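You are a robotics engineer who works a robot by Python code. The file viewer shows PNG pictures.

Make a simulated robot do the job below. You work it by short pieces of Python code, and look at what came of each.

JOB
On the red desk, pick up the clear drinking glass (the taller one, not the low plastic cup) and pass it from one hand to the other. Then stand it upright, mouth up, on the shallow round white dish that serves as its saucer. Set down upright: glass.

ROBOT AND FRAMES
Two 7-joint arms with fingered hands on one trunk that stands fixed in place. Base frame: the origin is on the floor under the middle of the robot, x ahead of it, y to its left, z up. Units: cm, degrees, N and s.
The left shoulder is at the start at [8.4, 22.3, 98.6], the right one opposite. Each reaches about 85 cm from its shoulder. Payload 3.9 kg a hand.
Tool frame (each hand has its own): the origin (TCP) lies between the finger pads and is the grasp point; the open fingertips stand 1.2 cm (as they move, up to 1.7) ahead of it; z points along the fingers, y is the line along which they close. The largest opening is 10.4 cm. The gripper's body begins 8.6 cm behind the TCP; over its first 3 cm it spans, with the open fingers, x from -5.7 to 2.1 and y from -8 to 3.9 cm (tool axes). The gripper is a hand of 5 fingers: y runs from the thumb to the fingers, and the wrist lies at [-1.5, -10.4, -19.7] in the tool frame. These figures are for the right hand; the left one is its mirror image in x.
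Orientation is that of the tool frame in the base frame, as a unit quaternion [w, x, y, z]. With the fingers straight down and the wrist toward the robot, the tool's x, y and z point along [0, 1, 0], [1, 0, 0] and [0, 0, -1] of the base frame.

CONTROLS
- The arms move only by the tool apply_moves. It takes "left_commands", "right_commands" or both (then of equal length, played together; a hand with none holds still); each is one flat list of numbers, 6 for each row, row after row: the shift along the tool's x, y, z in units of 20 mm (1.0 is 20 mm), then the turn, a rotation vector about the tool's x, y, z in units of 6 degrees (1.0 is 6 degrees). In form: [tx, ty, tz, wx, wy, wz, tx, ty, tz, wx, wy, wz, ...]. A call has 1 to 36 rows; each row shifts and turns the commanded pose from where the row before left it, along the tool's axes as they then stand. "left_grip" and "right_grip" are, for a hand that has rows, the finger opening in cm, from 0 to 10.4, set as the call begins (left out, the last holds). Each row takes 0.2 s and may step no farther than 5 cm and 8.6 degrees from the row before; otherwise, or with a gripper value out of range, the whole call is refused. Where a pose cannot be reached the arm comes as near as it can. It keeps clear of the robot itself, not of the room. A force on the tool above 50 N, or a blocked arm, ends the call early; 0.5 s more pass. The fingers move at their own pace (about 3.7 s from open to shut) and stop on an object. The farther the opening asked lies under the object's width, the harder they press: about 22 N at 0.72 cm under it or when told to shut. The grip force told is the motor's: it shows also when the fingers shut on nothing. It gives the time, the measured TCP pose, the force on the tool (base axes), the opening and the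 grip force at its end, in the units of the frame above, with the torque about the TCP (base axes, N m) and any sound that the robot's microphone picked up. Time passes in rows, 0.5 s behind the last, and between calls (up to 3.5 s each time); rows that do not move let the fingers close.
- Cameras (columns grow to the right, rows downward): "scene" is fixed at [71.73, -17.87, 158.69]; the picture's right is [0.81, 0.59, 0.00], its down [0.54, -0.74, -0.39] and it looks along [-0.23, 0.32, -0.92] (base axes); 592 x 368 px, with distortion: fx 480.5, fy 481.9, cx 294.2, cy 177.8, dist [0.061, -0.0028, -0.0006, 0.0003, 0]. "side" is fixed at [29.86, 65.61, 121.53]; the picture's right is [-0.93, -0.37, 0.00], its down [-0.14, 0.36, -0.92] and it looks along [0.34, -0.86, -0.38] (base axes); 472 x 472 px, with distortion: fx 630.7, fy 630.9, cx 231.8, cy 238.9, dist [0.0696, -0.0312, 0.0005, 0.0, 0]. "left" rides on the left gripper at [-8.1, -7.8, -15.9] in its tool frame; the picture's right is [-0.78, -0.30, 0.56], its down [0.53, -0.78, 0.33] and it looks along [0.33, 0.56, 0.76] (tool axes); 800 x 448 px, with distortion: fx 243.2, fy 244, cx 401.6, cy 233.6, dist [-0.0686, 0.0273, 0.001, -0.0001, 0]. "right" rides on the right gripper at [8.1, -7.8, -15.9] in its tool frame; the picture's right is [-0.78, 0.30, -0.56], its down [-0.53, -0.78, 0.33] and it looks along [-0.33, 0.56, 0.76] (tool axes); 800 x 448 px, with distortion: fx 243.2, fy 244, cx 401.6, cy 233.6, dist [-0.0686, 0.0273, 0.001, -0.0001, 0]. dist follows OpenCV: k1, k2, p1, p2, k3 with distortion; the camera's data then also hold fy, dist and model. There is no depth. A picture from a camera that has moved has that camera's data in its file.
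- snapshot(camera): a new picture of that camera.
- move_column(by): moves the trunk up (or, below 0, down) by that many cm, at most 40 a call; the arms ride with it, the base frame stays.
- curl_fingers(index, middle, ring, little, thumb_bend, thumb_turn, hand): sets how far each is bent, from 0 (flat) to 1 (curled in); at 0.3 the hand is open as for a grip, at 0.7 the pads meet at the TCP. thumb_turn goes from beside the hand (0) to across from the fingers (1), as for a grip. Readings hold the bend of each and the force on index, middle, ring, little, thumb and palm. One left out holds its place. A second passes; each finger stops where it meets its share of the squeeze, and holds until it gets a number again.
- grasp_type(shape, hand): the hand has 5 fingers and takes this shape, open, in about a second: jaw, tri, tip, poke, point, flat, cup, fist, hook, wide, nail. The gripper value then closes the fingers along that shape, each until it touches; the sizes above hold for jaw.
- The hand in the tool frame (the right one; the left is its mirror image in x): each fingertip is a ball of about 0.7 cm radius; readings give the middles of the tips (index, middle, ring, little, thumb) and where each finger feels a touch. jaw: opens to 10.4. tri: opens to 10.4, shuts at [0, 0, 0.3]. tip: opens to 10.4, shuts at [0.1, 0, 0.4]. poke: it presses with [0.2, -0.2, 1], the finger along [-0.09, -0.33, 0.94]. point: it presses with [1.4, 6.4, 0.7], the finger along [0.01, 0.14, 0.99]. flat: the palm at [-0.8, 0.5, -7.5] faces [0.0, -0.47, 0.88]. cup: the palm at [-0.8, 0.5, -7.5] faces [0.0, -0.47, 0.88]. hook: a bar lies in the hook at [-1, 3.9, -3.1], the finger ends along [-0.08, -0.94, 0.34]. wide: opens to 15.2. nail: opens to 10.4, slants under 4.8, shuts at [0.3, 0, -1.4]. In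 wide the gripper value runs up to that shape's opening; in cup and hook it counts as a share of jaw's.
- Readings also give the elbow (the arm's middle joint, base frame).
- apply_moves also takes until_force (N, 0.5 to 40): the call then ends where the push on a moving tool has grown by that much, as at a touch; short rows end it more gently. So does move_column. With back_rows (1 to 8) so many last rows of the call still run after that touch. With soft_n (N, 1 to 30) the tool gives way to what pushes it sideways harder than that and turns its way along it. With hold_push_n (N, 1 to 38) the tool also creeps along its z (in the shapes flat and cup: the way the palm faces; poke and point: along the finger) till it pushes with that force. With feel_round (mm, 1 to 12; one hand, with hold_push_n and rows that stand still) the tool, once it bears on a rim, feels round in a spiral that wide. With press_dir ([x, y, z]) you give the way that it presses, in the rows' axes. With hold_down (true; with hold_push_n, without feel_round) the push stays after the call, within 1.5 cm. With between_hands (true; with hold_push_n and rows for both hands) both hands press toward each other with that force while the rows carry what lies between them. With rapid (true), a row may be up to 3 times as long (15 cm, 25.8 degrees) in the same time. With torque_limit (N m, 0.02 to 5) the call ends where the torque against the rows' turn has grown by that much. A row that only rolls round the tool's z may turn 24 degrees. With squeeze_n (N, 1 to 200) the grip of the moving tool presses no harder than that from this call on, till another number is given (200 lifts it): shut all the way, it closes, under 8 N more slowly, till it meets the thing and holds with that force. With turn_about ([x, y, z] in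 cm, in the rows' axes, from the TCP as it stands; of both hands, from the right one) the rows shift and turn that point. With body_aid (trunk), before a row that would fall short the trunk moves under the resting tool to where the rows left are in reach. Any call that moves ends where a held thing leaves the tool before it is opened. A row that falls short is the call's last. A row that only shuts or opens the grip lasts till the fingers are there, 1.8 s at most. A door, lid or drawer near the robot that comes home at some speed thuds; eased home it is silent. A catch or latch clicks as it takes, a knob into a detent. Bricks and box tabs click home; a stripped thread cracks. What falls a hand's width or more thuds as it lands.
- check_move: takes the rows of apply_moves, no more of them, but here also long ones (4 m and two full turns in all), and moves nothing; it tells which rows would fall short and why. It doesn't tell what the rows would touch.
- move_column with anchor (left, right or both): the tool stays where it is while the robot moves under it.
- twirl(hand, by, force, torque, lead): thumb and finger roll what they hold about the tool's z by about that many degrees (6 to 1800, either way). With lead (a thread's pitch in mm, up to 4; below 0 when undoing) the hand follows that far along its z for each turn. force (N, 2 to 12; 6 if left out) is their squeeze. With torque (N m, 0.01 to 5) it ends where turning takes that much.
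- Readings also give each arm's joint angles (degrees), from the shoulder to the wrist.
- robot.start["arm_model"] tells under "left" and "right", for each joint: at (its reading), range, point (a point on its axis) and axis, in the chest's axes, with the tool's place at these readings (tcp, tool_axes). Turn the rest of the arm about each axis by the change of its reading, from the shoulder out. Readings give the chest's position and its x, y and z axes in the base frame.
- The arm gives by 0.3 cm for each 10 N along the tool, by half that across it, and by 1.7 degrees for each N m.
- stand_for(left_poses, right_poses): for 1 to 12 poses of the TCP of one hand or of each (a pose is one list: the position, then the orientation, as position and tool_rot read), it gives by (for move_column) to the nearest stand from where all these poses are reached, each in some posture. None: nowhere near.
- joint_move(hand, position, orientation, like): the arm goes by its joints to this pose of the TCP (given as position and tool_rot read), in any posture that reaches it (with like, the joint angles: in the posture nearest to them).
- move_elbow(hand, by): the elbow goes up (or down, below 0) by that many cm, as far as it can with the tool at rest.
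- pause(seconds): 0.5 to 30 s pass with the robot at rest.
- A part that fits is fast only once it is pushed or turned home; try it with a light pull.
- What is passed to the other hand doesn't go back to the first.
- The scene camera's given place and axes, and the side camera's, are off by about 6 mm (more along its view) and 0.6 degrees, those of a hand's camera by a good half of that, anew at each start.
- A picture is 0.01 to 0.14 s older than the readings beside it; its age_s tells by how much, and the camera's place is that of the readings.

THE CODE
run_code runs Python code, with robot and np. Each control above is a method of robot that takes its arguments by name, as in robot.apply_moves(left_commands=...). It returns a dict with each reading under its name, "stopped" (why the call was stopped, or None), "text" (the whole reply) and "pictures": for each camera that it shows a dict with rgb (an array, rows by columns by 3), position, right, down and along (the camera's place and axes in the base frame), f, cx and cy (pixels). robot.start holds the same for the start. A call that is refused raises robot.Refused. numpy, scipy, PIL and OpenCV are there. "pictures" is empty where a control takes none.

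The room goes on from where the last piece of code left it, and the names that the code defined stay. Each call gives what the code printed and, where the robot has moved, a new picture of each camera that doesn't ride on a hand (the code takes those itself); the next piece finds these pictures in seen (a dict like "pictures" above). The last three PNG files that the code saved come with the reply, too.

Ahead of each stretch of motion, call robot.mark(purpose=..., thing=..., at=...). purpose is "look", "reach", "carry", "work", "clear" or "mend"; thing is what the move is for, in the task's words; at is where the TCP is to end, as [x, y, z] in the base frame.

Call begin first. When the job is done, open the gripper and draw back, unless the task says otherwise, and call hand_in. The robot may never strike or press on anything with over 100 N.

Request:
begin()

```text
The code runs in /workdir/runs/start0.
time_s: 0.0
left_position: [54.95, 23.94, 97.77]
left_tool_rot: [0.0, 0.707, 0.707, -0.001]
left_ft_force: [-0.4, -1.0, 0.0]
left_torque: [0.01, 0.02, -0.02]
left_width: 10.38
left_finger_force: 0.2
left_shape: jaw
left_bend: [0.3, 0.3, 0.3, 0.3, 0.3, 0.97]
left_finger forces: [0.0, 0.0, 0.0, 0.0, 0.0, 0.1]
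left_fingertips: [[-0.55, 5.85, 0.28], [1.05, 5.96, 0.44], [2.85, 6.0, 0.03], [4.23, 5.75, -1.82], [0.0, -5.89, 0.2]]
left_joint angles: [93.1, 40.1, -34.1, 107.0, 58.5, -115.4, 41.5]
left_elbow: [34.01, 42.47, 94.76]
right_position: [47.44, -11.11, 96.83]
right_tool_rot: [-0.001, 0.708, 0.706, -0.001]
right_ft_force: [0.1, 0.4, -0.1]
right_torque: [0.02, 0.02, -0.02]
right_width: 10.38
right_finger_force: 0.1
right_shape: jaw
right_bend: [0.3, 0.3, 0.3, 0.3, 0.3, 0.97]
right_finger forces: [0.1, 0.1, 0.0, 0.0, 0.0, 0.1]
right_fingertips: [[0.57, 5.76, 0.29], [-1.07, 5.87, 0.38], [-2.83, 5.94, 0.05], [-4.35, 5.67, -1.91], [-0.02, -5.94, 0.24]]
right_joint angles: [112.6, 35.1, -60.8, 120.0, -106.2, 110.9, -104.1]
right_elbow: [36.02, -39.53, 103.55]
trunk travel left (down, up): [-11.9, 27.2]
chest position: [4.83, 0.12, 99.52]
chest axes: [[0.9652, -0.0005, -0.2616], [0.0004, 1.0, -0.0004], [0.2616, 0.0003, 0.9652]]
at 0 s; pictures: scene, side
```

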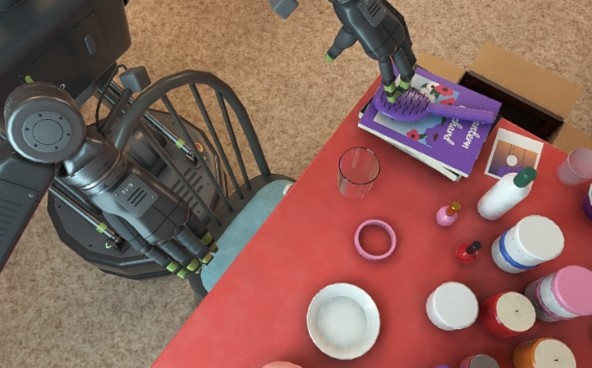

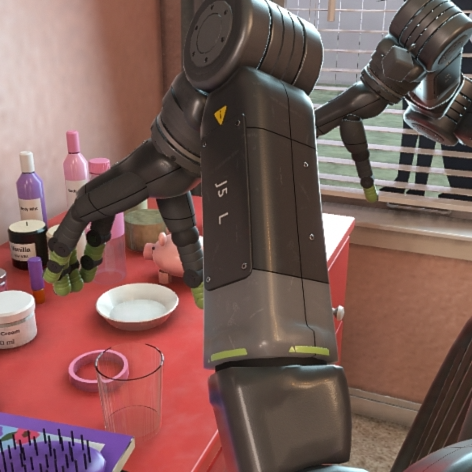

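```python
from PIL import Image
import cv2, json
print(robot.start.keys())
print(robot.start['arm_model'])
P={}
for c in ['scene','side','left','right']:
    r=robot.snapshot(camera=c)
    P[c]=r['pictures'][c]
    print(c,{k:v for k,v in P[c].items() if k!='rgb'})
def save(p,name,s=2,box=None):
    im=Image.fromarray(p['rgb'] if isinstance(p,dict) else p)
    if box: im=im.crop(box)
    im=im.resize((int(im.width*s),int(im.height*s)),Image.BICUBIC)
    im.save(name)
save(P['scene'],'scene.png',2.5)
save(P['left'],'left.png',2)
save(P['right'],'right.png',2)
P0=P
```

```text
dict_keys(['stopped', 'text', 'time_s', 'left_position', 'left_tool_rot', 'left_ft_force', 'left_torque', 'left_width', 'left_finger_force', 'left_shape', 'left_bend', 'left_finger forces', 'left_fingertips', 'left_joint angles', 'left_elbow', 'right_position', 'right_tool_rot', 'right_ft_force', 'right_torque', 'right_width', 'right_finger_force', 'right_shape', 'right_bend', 'right_finger forces', 'right_fingertips', 'right_joint angles', 'right_elbow', 'trunk travel left (down, up)', 'chest position', 'chest axes', 'pictures', 'arm_model'])
{'left': {'at': [93.1, 40.11, -34.08, 107.04, 58.51, -115.38, 41.52], 'range': [[-66.0, 170.0], [-23.0, 147.0], [-147.0, 147.0], [2.0, 144.0], [-164.0, 164.0], [-115.0, 115.0], [-172.0, 172.0]], 'point': [[3.71, 15.31, 0.02], [3.71, 22.26, 0.02], [11.21, 28.6, 0.45], [29.35, 42.51, 3.15], [31.72, 37.7, 11.44], [33.28, 25.38, 27.84], [37.63, 25.39, 24.47]], 'axis': [[0.0001, -1.0, -0.0004], [-0.0569, -0.0004, 0.9984], [-0.7635, -0.6443, -0.0438], [0.5647, -0.6332, -0.5293], [-0.0758, 0.5989, -0.7973], [-0.4058, -0.7489, -0.524], [-0.7904, -0.0003, 0.6125]], 'slides': [False, False, False, False, False, False, False], 'tcp': [48.54, 23.89, 11.55], 'tool_axes': [[-0.0004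, 1.0, 0.0], [0.9649, 0.0003, 0.2626], [0.2626, 0.0001, -0.9649]]}, 'right': {'at': [112.58, 35.06, -60.79, 120.04, -106.16, 110.87, -104.13], 'range': [[-66.0, 170.0], [-23.0, 147.0], [-147.0, 147.0], [2.0, 144.0], [-164.0, 164.0], [-115.0, 115.0], [-172.0, 172.0]], 'point': [[3.71, -15.4, 0.0], [3.71, -22.35, 0.0], [11.13, -27.99, 3.11], [28.99, -39.74, 11.65], [29.21, -31.25, 16.71], [26.31, -12.62, 24.92], [30.66, -12.62, 21.55]], 'axis': [[0.0001, -1.0, -0.0004], [0.3866, 0.0004, -0.9223], [0.755, -0.5744, 0.3162], [-0.5959, -0.3998, 0.6965], [-0.141, 0.9059, 0.3994], [-0.5935, 0.2455, -0.7665], [0.7906, -0.0003, -0.6123]], 'slides': [False, False, False, False, False, False, False], 'tcp': [41.57, -11.12, 8.63], 'tool_axes': [[0.0011, 1.0, 0.0009], [0.9648, -0.0013, 0.2629], [0.2629, 0.0006, -0.9648]]}}
scene {'position': array([ 71.73, -17.87, 158.69]), 'right': array([0.8064, 0.5914, 0.    ]), 'down': array([ 0.5444, -0.7423, -0.3906]), 'along': array([-0.231 ,  0.315 , -0.9206]), 'f': 480.5, 'cx': 294.2, 'cy': 177.8, 'fy': 481.9, 'dist': array([ 0.061 , -0.0028, -0.0006,  0.0003,  0.    ]), 'model': 'radial', 'age_s': 0.077}
side {'position': array([ 29.86,  65.61, 121.53]), 'right': array([-0.9291, -0.3698,  0.    ]), 'down': array([-0.1417,  0.356 , -0.9237]), 'along': array([ 0.3416, -0.8582, -0.3832]), 'f': 630.7, 'cx': 231.8, 'cy': 238.9, 'fy': 630.9, 'dist': array([ 0.0696, -0.0312,  0.0005,  0.    ,  0.    ]), 'model': 'radial', 'age_s': 0.064}
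left {'position': array([ 47.18,  15.78, 113.57]), 'right': array([-0.2969, -0.7764, -0.5559]), 'down': array([-0.7782,  0.5342, -0.3304]), 'along': array([ 0.5535,  0.3344, -0.7628]), 'f': 243.2, 'cx': 401.6, 'cy': 233.6, 'fy': 244.0, 'dist': array([-0.0686,  0.0273,  0.001 , -0.0001,  0.    ]), 'model': 'radial', 'age_s': 0.044}
right {'position': array([ 39.68,  -2.91, 112.65]), 'right': array([ 0.2948, -0.7767,  0.5566]), 'down': array([-0.7778, -0.5335, -0.3323]), 'along': array([ 0.555 , -0.3351, -0.7614]), 'f': 243.2, 'cx': 401.6, 'cy': 233.6, 'fy': 244.0, 'dist': array([-0.0686,  0.0273,  0.001 , -0.0001,  0.    ]), 'model': 'radial', 'age_s': 0.027}
at 0 s; pictures: scene.png, left.png, right.png
```

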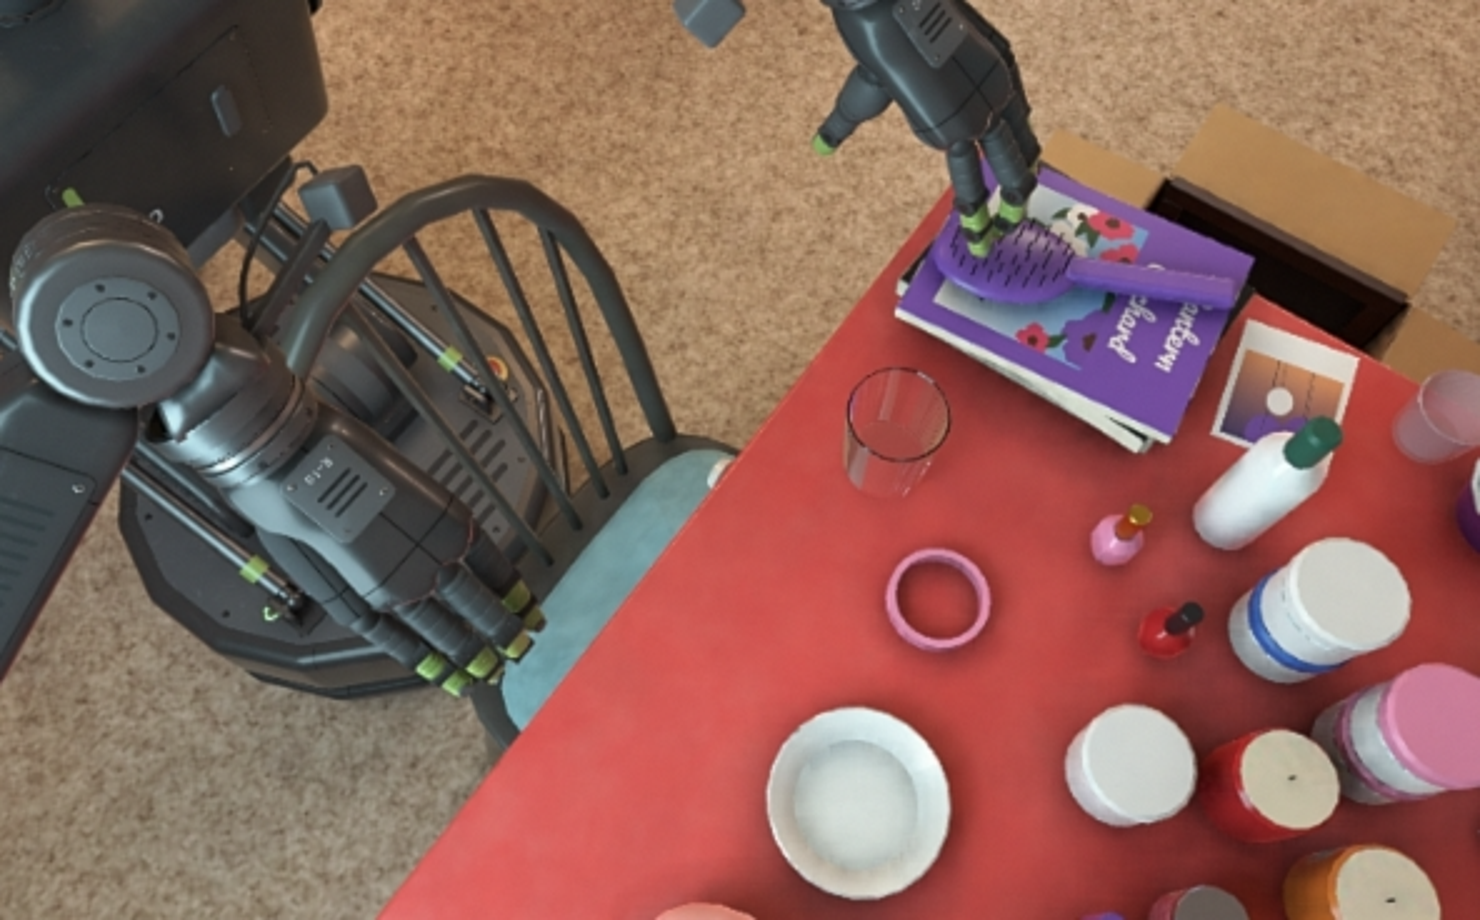

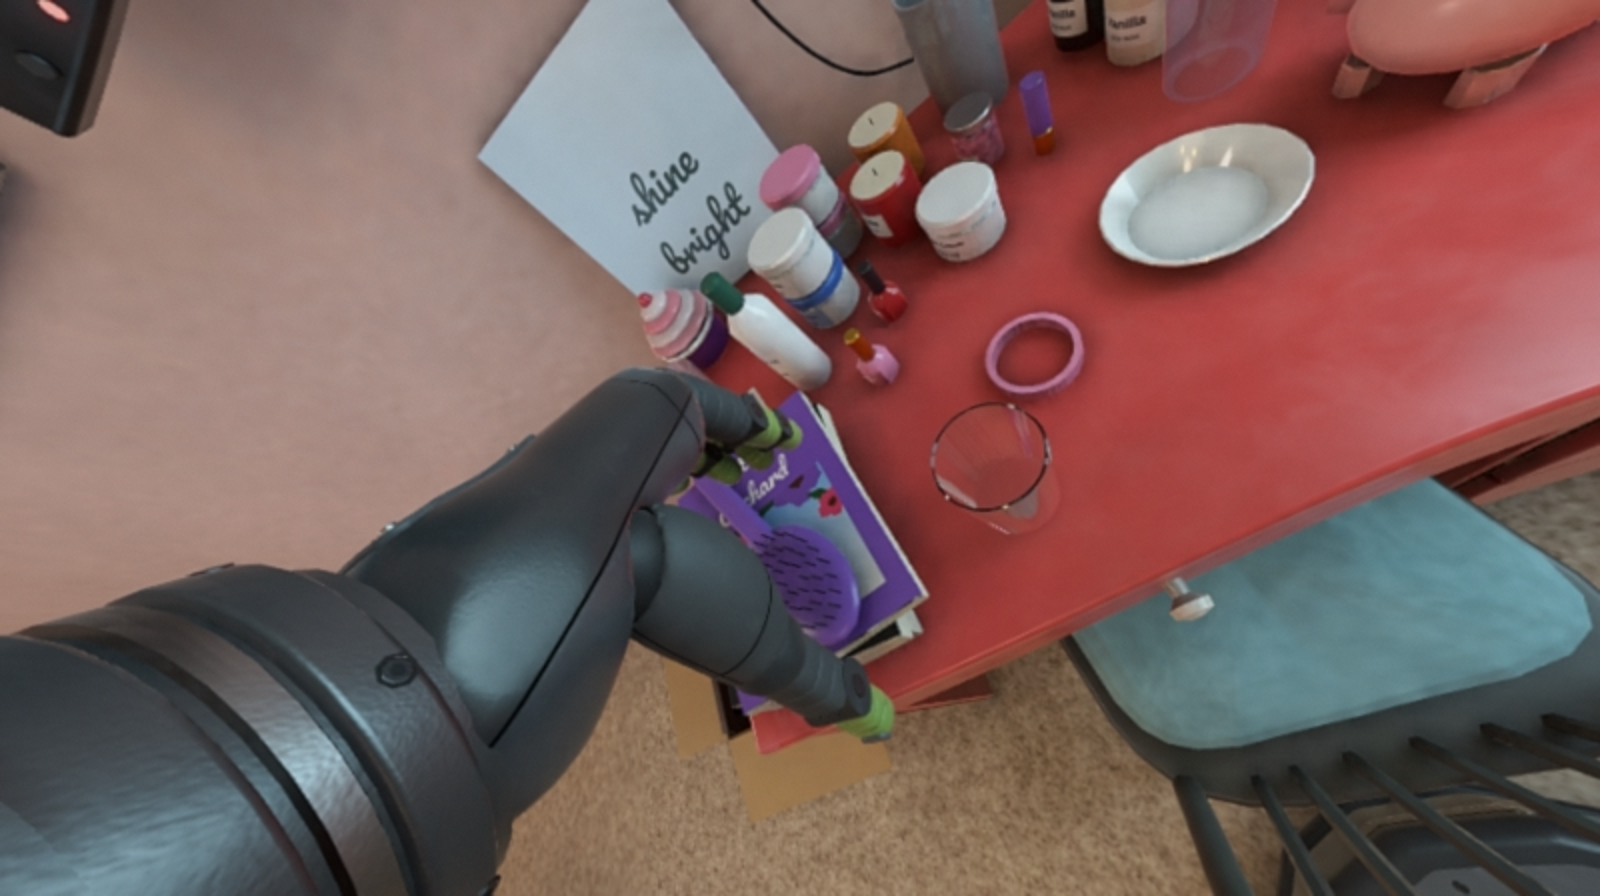

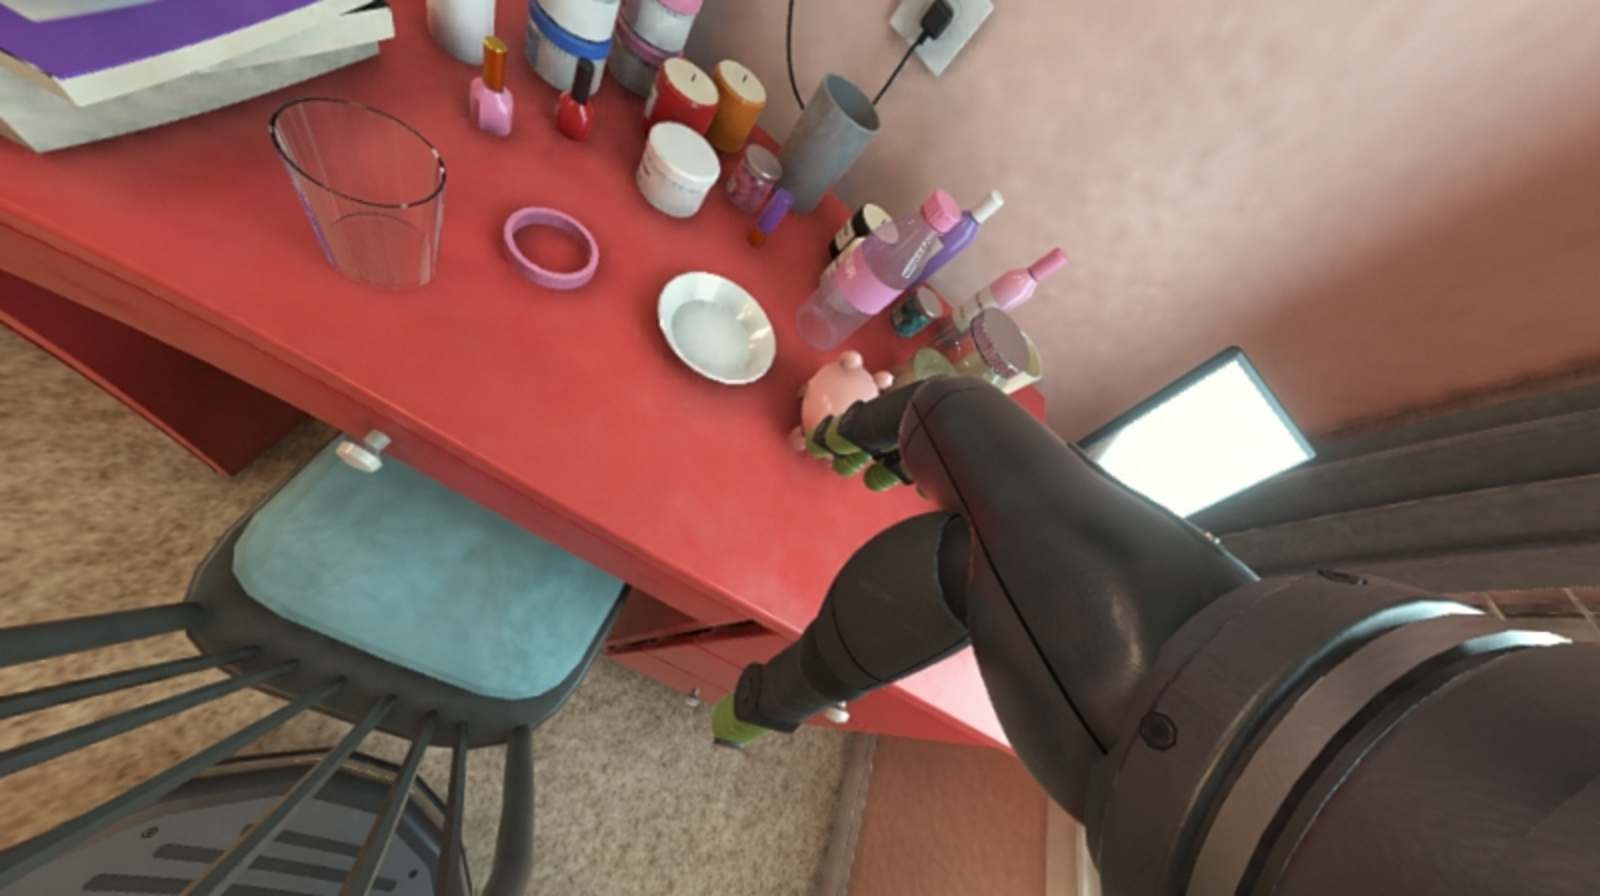

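```python
def ray(p,u,v):
    K=np.array([[p['f'],0,p['cx']],[0,p['fy'],p['cy']],[0,0,1]])
    x,y=cv2.undistortPointsIter(np.array([[[u,v]]],float),K,np.array(p['dist']),None,None,(3,100,1e-9))[0,0]
    d=p['along']+x*p['right']+y*p['down']
    return np.array(p['position'],float),d/np.linalg.norm(d)
def proj(p,X):
    X=np.atleast_2d(np.array(X,float))-p['position']
    Rm=np.array([p['right'],p['down'],p['along']])
    Xc=X@Rm.T
    K=np.array([[p['f'],0,p['cx']],[0,p['fy'],p['cy']],[0,0,1]])
    uv,_=cv2.projectPoints(Xc,np.zeros(3),np.zeros(3),K,np.array(p['dist']))
    return uv[:,0]
def tri(rays):
    A=np.zeros((3,3));b=np.zeros(3)
    for o,d in rays:
        M=np.eye(3)-np.outer(d,d);A+=M;b+=M@o
    X=np.linalg.solve(A,b)
    return X,[np.linalg.norm(np.cross(X-o,d)) for o,d in rays]
def onz(p,u,v,z):
    o,d=ray(p,u,v);return o+d*(z-o[2])/d[2]
from PIL import ImageDraw
def crop(p,name,box,s=8,marks=None,lines=None,grid=10):
    im=Image.fromarray(p['rgb']).crop(box)
    im=im.resize((im.width*s,im.height*s),Image.BICUBIC)
    d=ImageDraw.Draw(im)
    f=lambda u,v:((u-box[0]+.5)*s,(v-box[1]+.5)*s)
    if grid:
        for u in range((box[0]//grid+1)*grid,box[2],grid):
            x,_=f(u,0);d.line([(x,0),(x,8)],fill='yellow');d.text((x+2,8),str(u),fill='yellow')
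        for v in range((box[1]//grid+1)*grid,box[3],grid):
            _,y=f(0,v);d.line([(0,y),(8,y)],fill='yellow');d.text((10,y-4),str(v),fill='yellow')
    for m in (marks if marks is not None else []):
        x,y=f(*m);d.ellipse([x-1.5,y-1.5,x+1.5,y+1.5],fill='cyan')
    for L in (lines or []):
        d.line([f(*q) for q in L],fill='cyan')
    im.save(name);return im
a=crop(P0['scene'],'a.png',(320,130,400,210),10)
b=crop(P0['side'],'b.png',(80,335,180,450),7)
c=crop(P0['left'],'c.png',(455,190,545,280),9)
d=crop(P0['right'],'d.png',(125,40,235,150),7)
def side_by(ims,name):
    W=sum(i.width for i in ims);H=max(i.height for i in ims)
    o=Image.new('RGB',(W,H));x=0
    for i in ims:o.paste(i,(x,0));x+=i.width
    o.save(name)
import os
side_by([a,b],'ab.png');side_by([c,d],'cd.png')
save(P0['side'],'side.png',2.5)
```

```text
at 0 s; pictures: ab.png, cd.png, side.png
```

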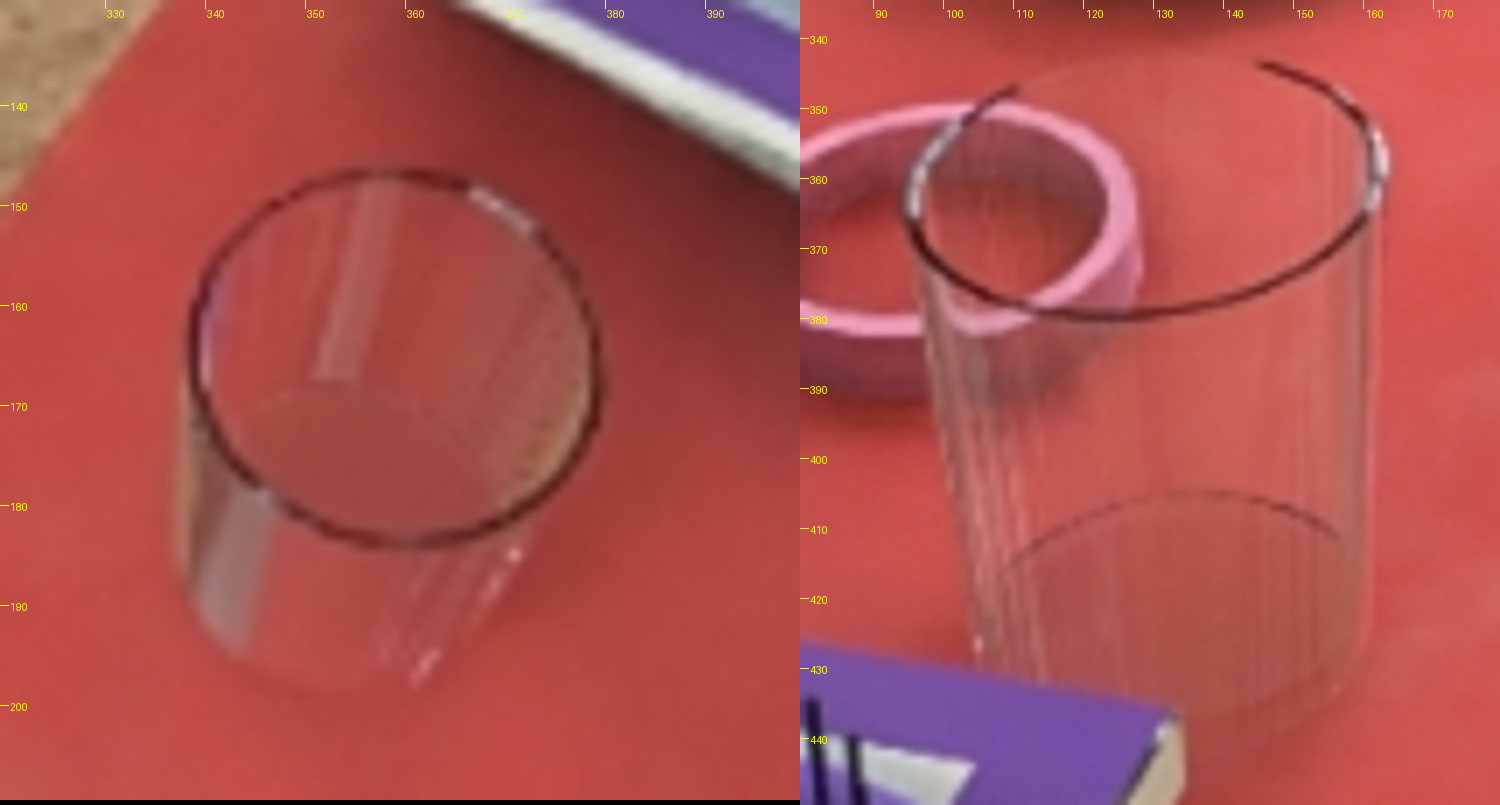

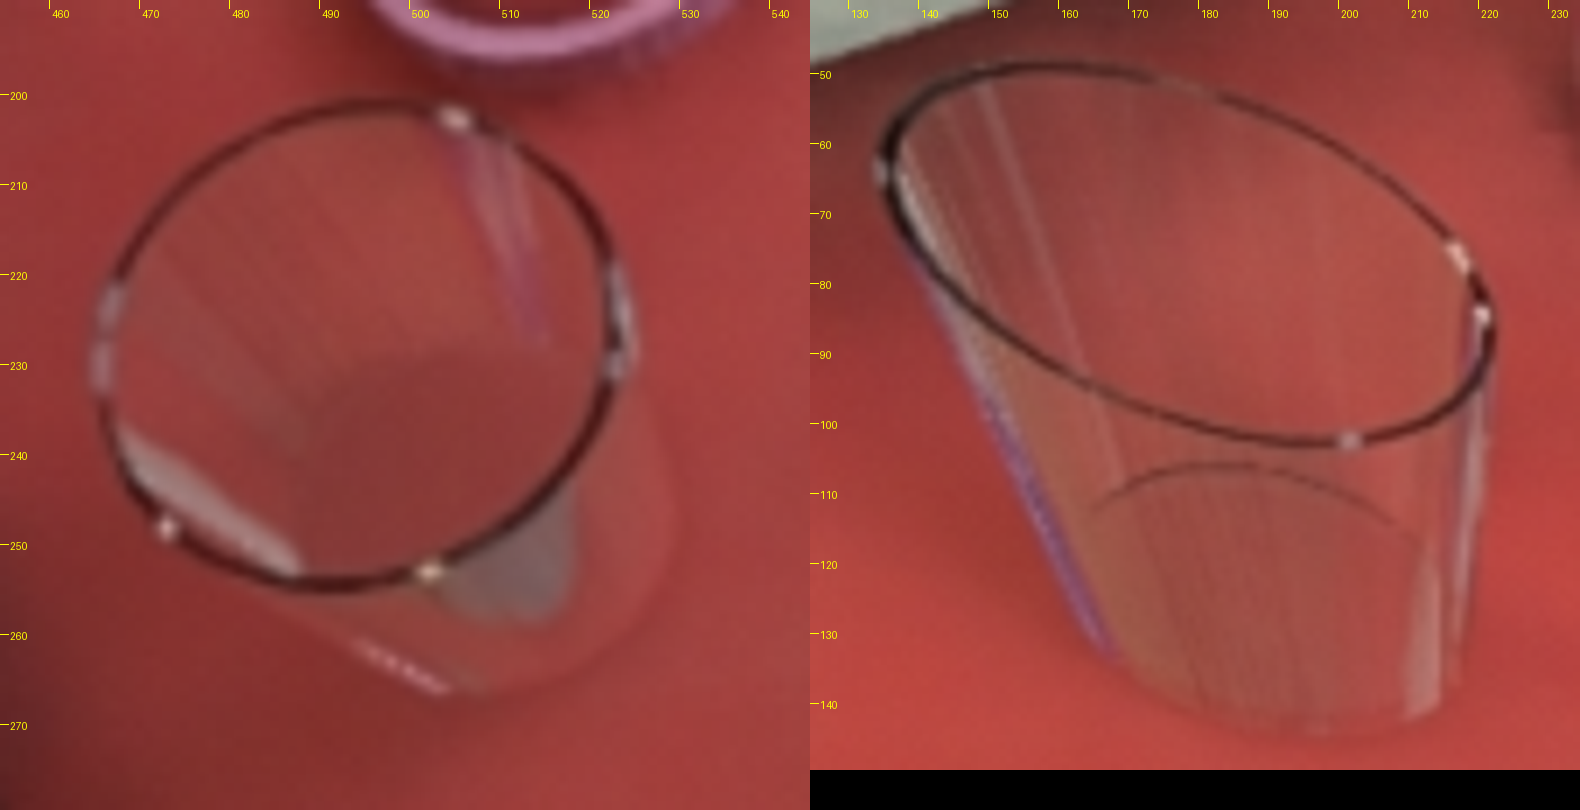

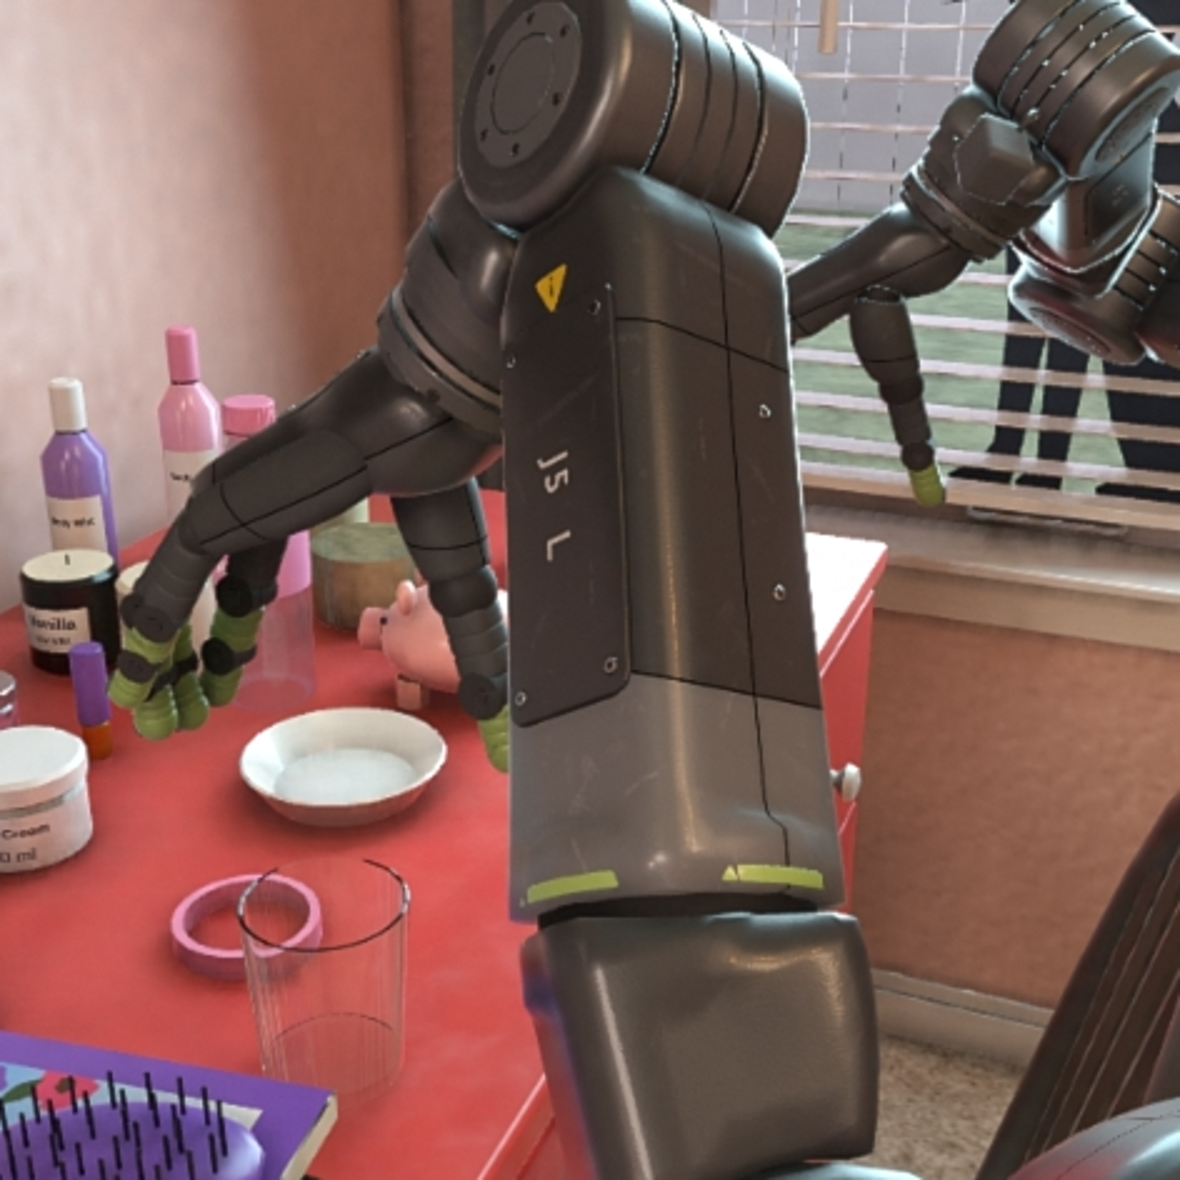

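```python
from scipy.optimize import least_squares
def px(pts,box,s,off=0): return [((x-off)/s+box[0]-.5,y/s+box[1]-.5) for x,y in pts]
rim={'scene':px([(385,174),(280,204),(205,285),(193,350),(215,440),(300,517),(410,545),(520,515),(585,440),(597,370),(570,275),(460,187)],(320,130),10),
'side':px([(1015,90),(912,215),(945,280),(1030,308),(1120,316),(1250,296),(1340,245),(1378,165),(1345,105),(1265,65)],(80,335),7,800),
'left':px([(370,104),(250,138),(150,225),(103,370),(125,470),(220,558),(330,587),(480,552),(580,455),(615,330),(590,215),(520,148)],(455,190),9),
'right':px([(1040,66),(930,90),(888,165),(930,275),(1050,365),(1200,425),(1320,443),(1440,420),(1488,340),(1420,215),(1300,130),(1150,78)],(125,40),7,810)}
def circ_res(c,obs,P):
    out=[]
    for k,pts in obs.items():
        for u,v in pts:
            X=onz(P[k],u,v,c[2]); out.append(np.hypot(X[0]-c[0],X[1]-c[1])-c[3])
    return np.array(out)
def fitc(obs,P,x0):
    r=least_squares(lambda c:circ_res(c,obs,P),x0); return r.x,np.sqrt(np.mean(r.fun**2))
np.set_printoptions(precision=2,suppress=True,linewidth=150)
print('all',fitc(rim,P0,[60,10,85,3.3]))
import itertools
for ks in itertools.combinations(rim,2):
    print(ks,fitc({k:rim[k] for k in ks},P0,[60,10,85,3.3]))
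a=crop(P0['scene'],'a.png',(295,275,395,368),8)
b=crop(P0['side'],'b.png',(85,270,190,345),8)
c=crop(P0['left'],'c.png',(540,50,670,145),6)
d=crop(P0['right'],'d.png',(320,125,400,205),10)
side_by([a,b],'ab.png');side_by([c,d],'cd.png')
```

```text
all (array([60.95, 16.73, 84.29,  3.55]), np.float64(0.41024312875795566))
('scene', 'side') (array([60.78, 16.34, 83.83,  3.48]), np.float64(0.2618543790130438))
('scene', 'left') (array([60.83, 16.22, 84.57,  3.49]), np.float64(0.3084766730053167))
('scene', 'right') (array([60.57, 16.05, 85.29,  3.44]), np.float64(0.3870211398774318))
('side', 'left') (array([61.29, 16.56, 83.88,  3.58]), np.float64(0.10899861316142084))
('side', 'right') (array([60.9 , 17.21, 84.4 ,  3.5 ]), np.float64(0.1227461776299662))
('left', 'right') (array([60.65, 16.61, 85.14,  3.45]), np.float64(0.1261333804322582))
at 0 s; pictures: d.png, ab.png, cd.png
```

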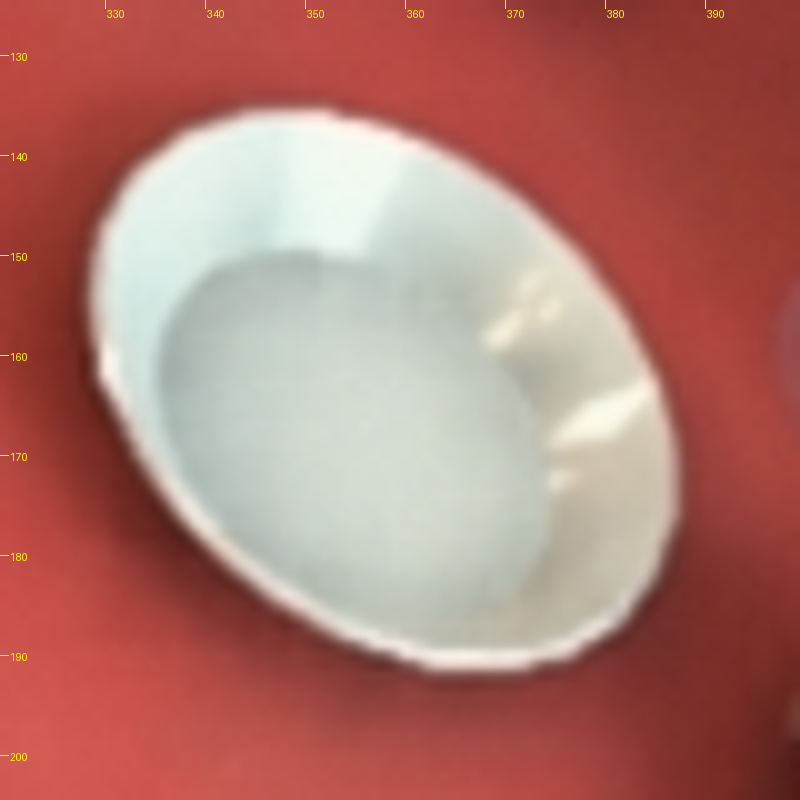

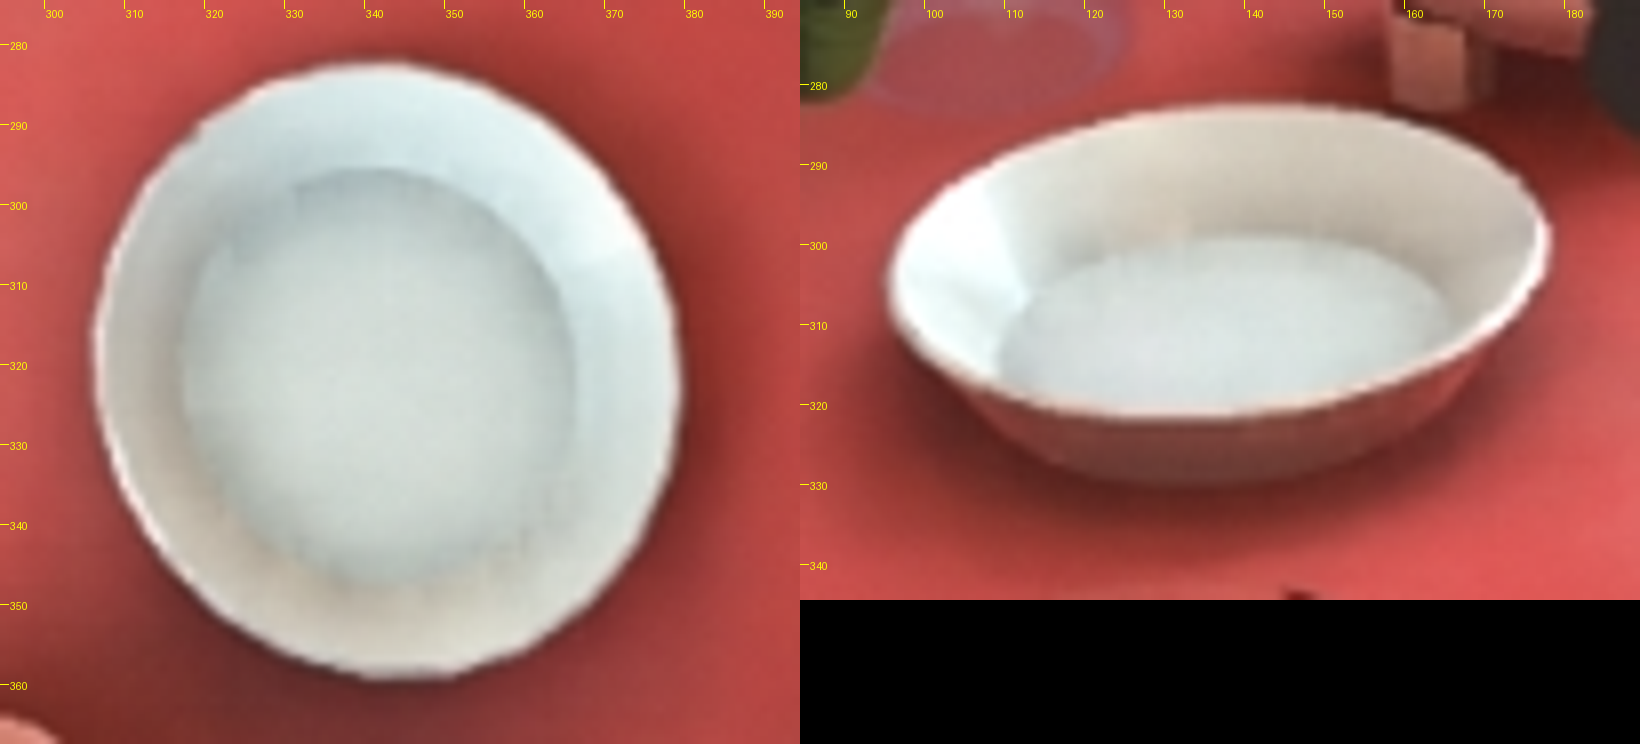

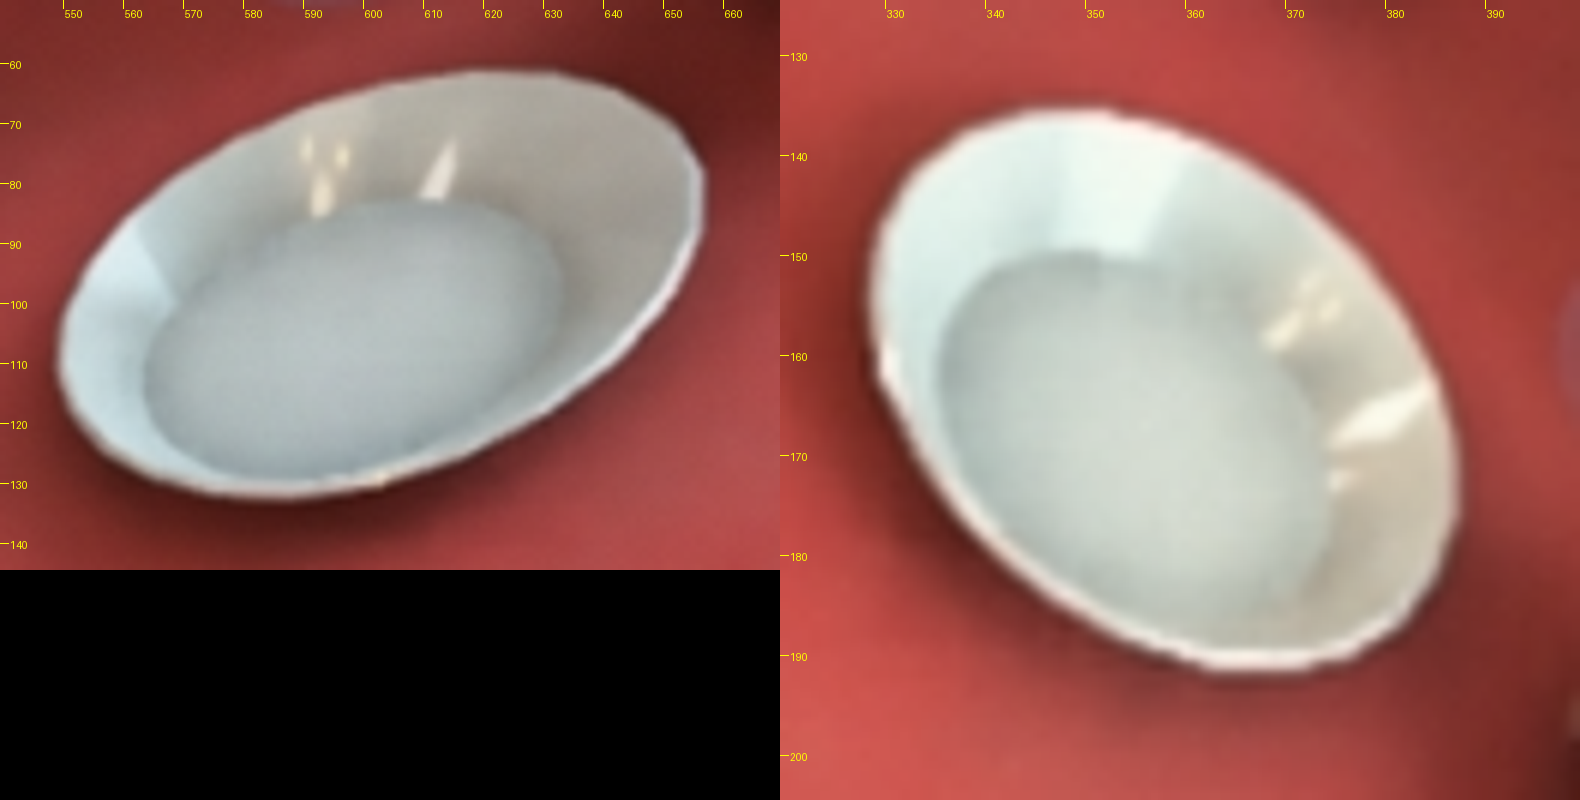

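```python
from scipy.spatial.transform import Rotation as Rot, Slerp
def q2R(q): return Rot.from_quat([q[1],q[2],q[3],q[0]]).as_matrix()
def R2q(R):
    q=Rot.from_matrix(R).as_quat(); return [float(q[3]),float(q[0]),float(q[1]),float(q[2])]
S=robot.start
def tips(r,h): return np.array(r[h+'_position'])+np.array(r[h+'_fingertips'])@q2R(r[h+'_tool_rot']).T
T=np.vstack([tips(S,'left'),tips(S,'right')])
ims=[]
a=crop(P0['scene'],'a.png',(315,40,425,115),7,marks=proj(P0['scene'],T))
b=crop(P0['scene'],'b.png',(150,215,230,290),7,marks=proj(P0['scene'],T))
side_by([a,b],'ab.png')
a=crop(P0['side'],'a.png',(35,230,115,310),7,marks=proj(P0['side'],T))
b=crop(P0['side'],'b.png',(175,260,225,320),7,marks=proj(P0['side'],T))
c=crop(P0['side'],'c.png',(345,160,395,215),7,marks=proj(P0['side'],T))
a1=crop(P0['left'],'a.png',(330,185,415,255),5,marks=proj(P0['left'],T[:5]))
b1=crop(P0['left'],'b.png',(400,320,460,385),5,marks=proj(P0['left'],T[:5]))
c1=crop(P0['right'],'c.png',(390,190,475,260),5,marks=proj(P0['right'],T[5:]))
d1=crop(P0['right'],'d.png',(340,320,400,385),5,marks=proj(P0['right'],T[5:]))
side_by([a,b,c],'cd.png');side_by([a1,b1,c1,d1],'ef.png')
Image.open('ab.png').save('ab.png')
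```

```text
at 0 s; pictures: cd.png, ef.png, ab.png
```

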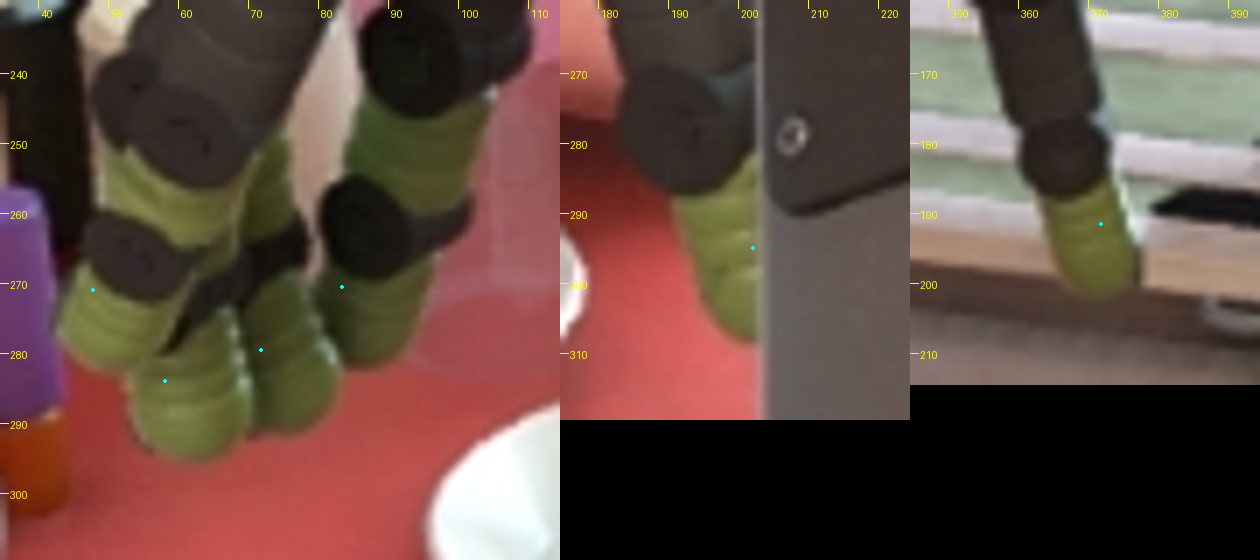

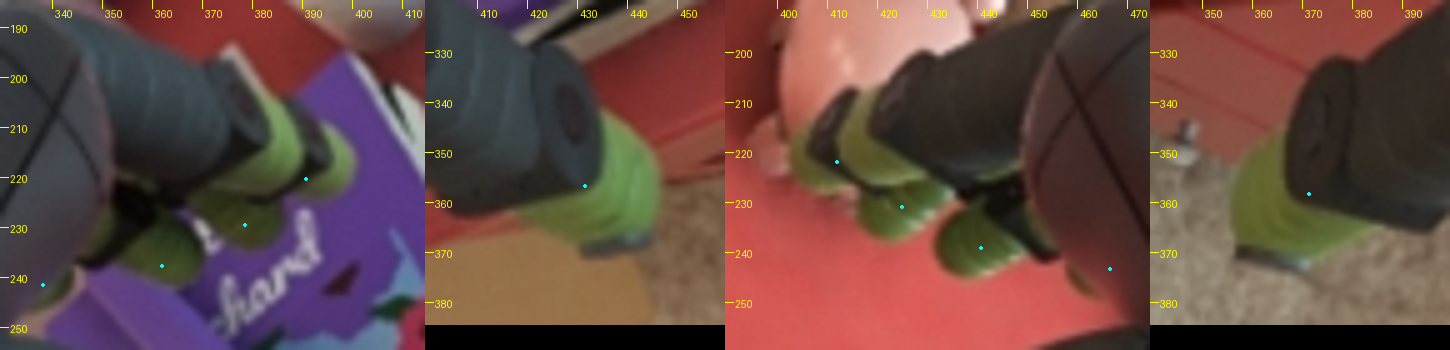

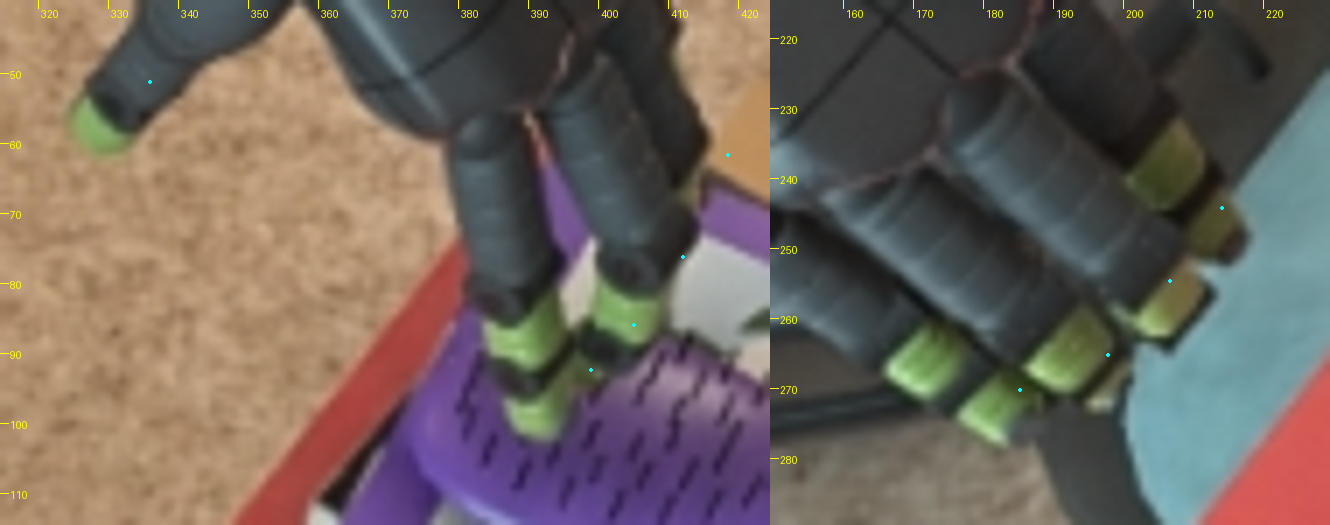

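```python
dish={'scene':px([(380,61),(250,90),(150,180),(94,340),(120,490),(220,625),(400,682),(560,628),(660,500),(683,380),(650,230),(540,115)],(295,275),8),
'side':px([(1250,101),(1080,126),(950,185),(886,280),(940,378),(1060,415),(1180,421),(1340,405),(1480,345),(1552,240),(1500,158),(1400,115)],(85,270),8,800),
'left':px([(510,68),(340,95),(180,175),(80,275),(56,365),(110,460),(270,501),(440,470),(600,375),(706,215),(680,125),(600,82)],(540,50),6),
'right':px([(300,107),(185,130),(110,210),(88,300),(135,455),(260,600),(480,672),(620,622),(681,490),(640,340),(540,210),(430,143)],(320,125),10)}
dfloor={'scene':px([(370,167),(290,187),(182,350),(215,490),(400,585),(550,490),(577,380),(545,265),(470,197)],(295,275),8),
'side':px([(1250,235),(1100,258),(1030,300),(1000,355),(1380,255),(1445,300)],(85,270),8,800),
'left':px([(420,200),(310,220),(178,302),(143,385),(190,460),(562,290),(530,225)],(540,50),6),
'right':px([(300,250),(200,278),(156,380),(490,350),(548,450),(540,560)],(320,125),10)}
gbase={'scene':px([(172,540),(200,625),(260,675),(330,692),(410,680)],(320,130),10),
'side':px([(1368,630),(1345,690),(1280,730),(1200,752)],(80,335),7,800),
'left':px([(680,520),(655,600),(590,660),(500,692)],(455,190),9),
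'right':px([(1130,670),(1220,725),(1320,742),(1420,727),(1455,690)],(125,40),7,810)}
gin={'side':px([(1015,565),(1090,512),(1190,491),(1270,502),(1338,535)],(80,335),7,800),
'right':px([(1095,510),(1150,474),(1230,463),(1320,484),(1400,525)],(125,40),7,810),
'left':px([(295,480),(320,405),(400,360),(480,348),(540,352)],(455,190),9),
'scene':px([(250,415),(320,385),(400,395),(470,450)],(320,130),10)}
tipobs=[('side',3,49.9,275.2),('side',2,61.6,287.8),('side',1,75.6,284.1),('side',0,87.1,274.9),('side',9,371.6,196.9),
('scene',4,329.9,56.6),('scene',0,391.6,97.8),('scene',5,212.4,247.1),('scene',6,205.2,258.1),('scene',8,182.4,272.8)]
# point features: red candle wick, orange wick, knob face, pink polish cap, red polish cap
pts=[{'scene':(1292/2.5-.5,777/2.5-.5),'left':(877/2-.5,174/2-.5),'right':(693/2-.5,80/2-.5)},
{'scene':(1391/2.5-.5,900/2.5-.5),'left':(873/2-.5,123/2-.5),'right':(746/2-.5,80/2-.5)},
{'scene':(1141/2.5-.5,515/2.5-.5),'left':(852/2-.5,335/2-.5),'right':(495/2-.5,43/2-.5)},
{'scene':(1192/2.5-.5,612/2.5-.5),'left':(865/2-.5,266/2-.5),'right':(586/2-.5,63/2-.5)}]
cams=['scene','side','left','right']
def corr(p,x):
    Rm=np.array([p['right'],p['down'],p['along']]).T
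    R2=Rm@Rot.from_rotvec(np.radians(x[3:])).as_matrix()
    q=dict(p);q['position']=p['position']+Rm@x[:3];q['right'],q['down'],q['along']=R2.T
    return q
def circ_px(c,obs,P):
    out=[]
    a=np.linspace(0,2*np.pi,181)
    C=np.c_[c[0]+c[3]*np.cos(a),c[1]+c[3]*np.sin(a),np.full(len(a),c[2])]
    for k,pp in obs.items():
        U=proj(P[k],C);A=U[:-1];B=U[1:];D=B-A
        for q in pp:
            q=np.array(q);i=np.argmin(np.linalg.norm((A+B)/2-q,axis=1))
            out.append((D[i,0]*(q-A[i])[1]-D[i,1]*(q-A[i])[0])/np.linalg.norm(D[i]))
    return np.array(out)
def unpack(x):
    Pc={k:corr(P0[k],x[6*i:6*i+6]) for i,k in enumerate(cams)}
    return Pc,x[24:]
def res(x):
    Pc,g=unpack(x);o=[]
    for i,k in enumerate(cams):
        s=np.array([.4,.4,.7,.4,.4,.4])*(1 if i<2 else .55)
        o.append(x[6*i:6*i+6]/s)
    o.append(circ_px(g[0:4],rim,Pc)/.5)
    o.append(circ_px([g[0],g[1],g[4],g[5]],gbase,Pc)/1)
    o.append(circ_px([g[0],g[1],g[6],g[7]],gin,Pc)/1)
    o.append(circ_px(g[8:12],dish,Pc)/.6)
    o.append(circ_px([g[8],g[9],g[12],g[13]],dfloor,Pc)/.8)
    for k,i,u,v in tipobs:o.append((proj(Pc[k],T[i])[0]-[u,v])/1.5)
    for j,ob in enumerate(pts):
        for k,uv in ob.items(): o.append((proj(Pc[k],g[14+3*j:17+3*j])[0]-uv)/1.)
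    return np.concatenate(o)
x0=np.r_[np.zeros(24),61,16.7,84.3,3.5,75,3,76,3,70,-5,78,6,76,4,np.concatenate([tri([ray(P0[k],*uv) for k,uv in ob.items()])[0] for ob in pts])]
sol=least_squares(res,x0,diff_step=None,x_scale=1)
Pc,g=unpack(sol.x);CX={k:sol.x[6*i:6*i+6] for i,k in enumerate(cams)}
sd=np.sqrt(np.diag(np.linalg.inv(sol.jac.T@sol.jac)))
print(np.sqrt(np.mean(sol.fun**2)));print(sol.x[:24].reshape(4,6));print(g[:8],g[8:14],g[14:]);print(sd[24:38])
```

```text
0.5233568868165592
[[ 0.14 -0.25 -1.21  0.21  0.42  0.36]
 [-0.2  -0.45 -0.46 -0.01  0.07 -0.19]
 [-0.1   0.13  0.29 -0.15 -0.11  0.13]
 [ 0.13  0.02  0.11  0.05  0.09 -0.08]]
[61.04 16.92 84.5   3.5  76.29  3.14 76.65  2.93] [72.96 -5.1  78.23  6.05 76.45  4.14] [ 93.49  10.84  83.22 100.98   7.76  83.32  78.07  20.85  82.98  83.9   16.75  83.07]
[0.08 0.09 0.1  0.01 0.18 0.07 0.18 0.09 0.11 0.11 0.14 0.03 0.16 0.03]
at 0 s; pictures: none, as the robot has not moved
```

```python
crop(P0['scene'],'a.png',(90,50,310,300),5,grid=20)
crop(P0['left'],'b.png',(520,230,800,448),5,grid=20)
crop(P0['right'],'c.png',(0,200,330,448),4,grid=20)
```

```text
at 0 s; pictures: a.png, b.png, c.png
```

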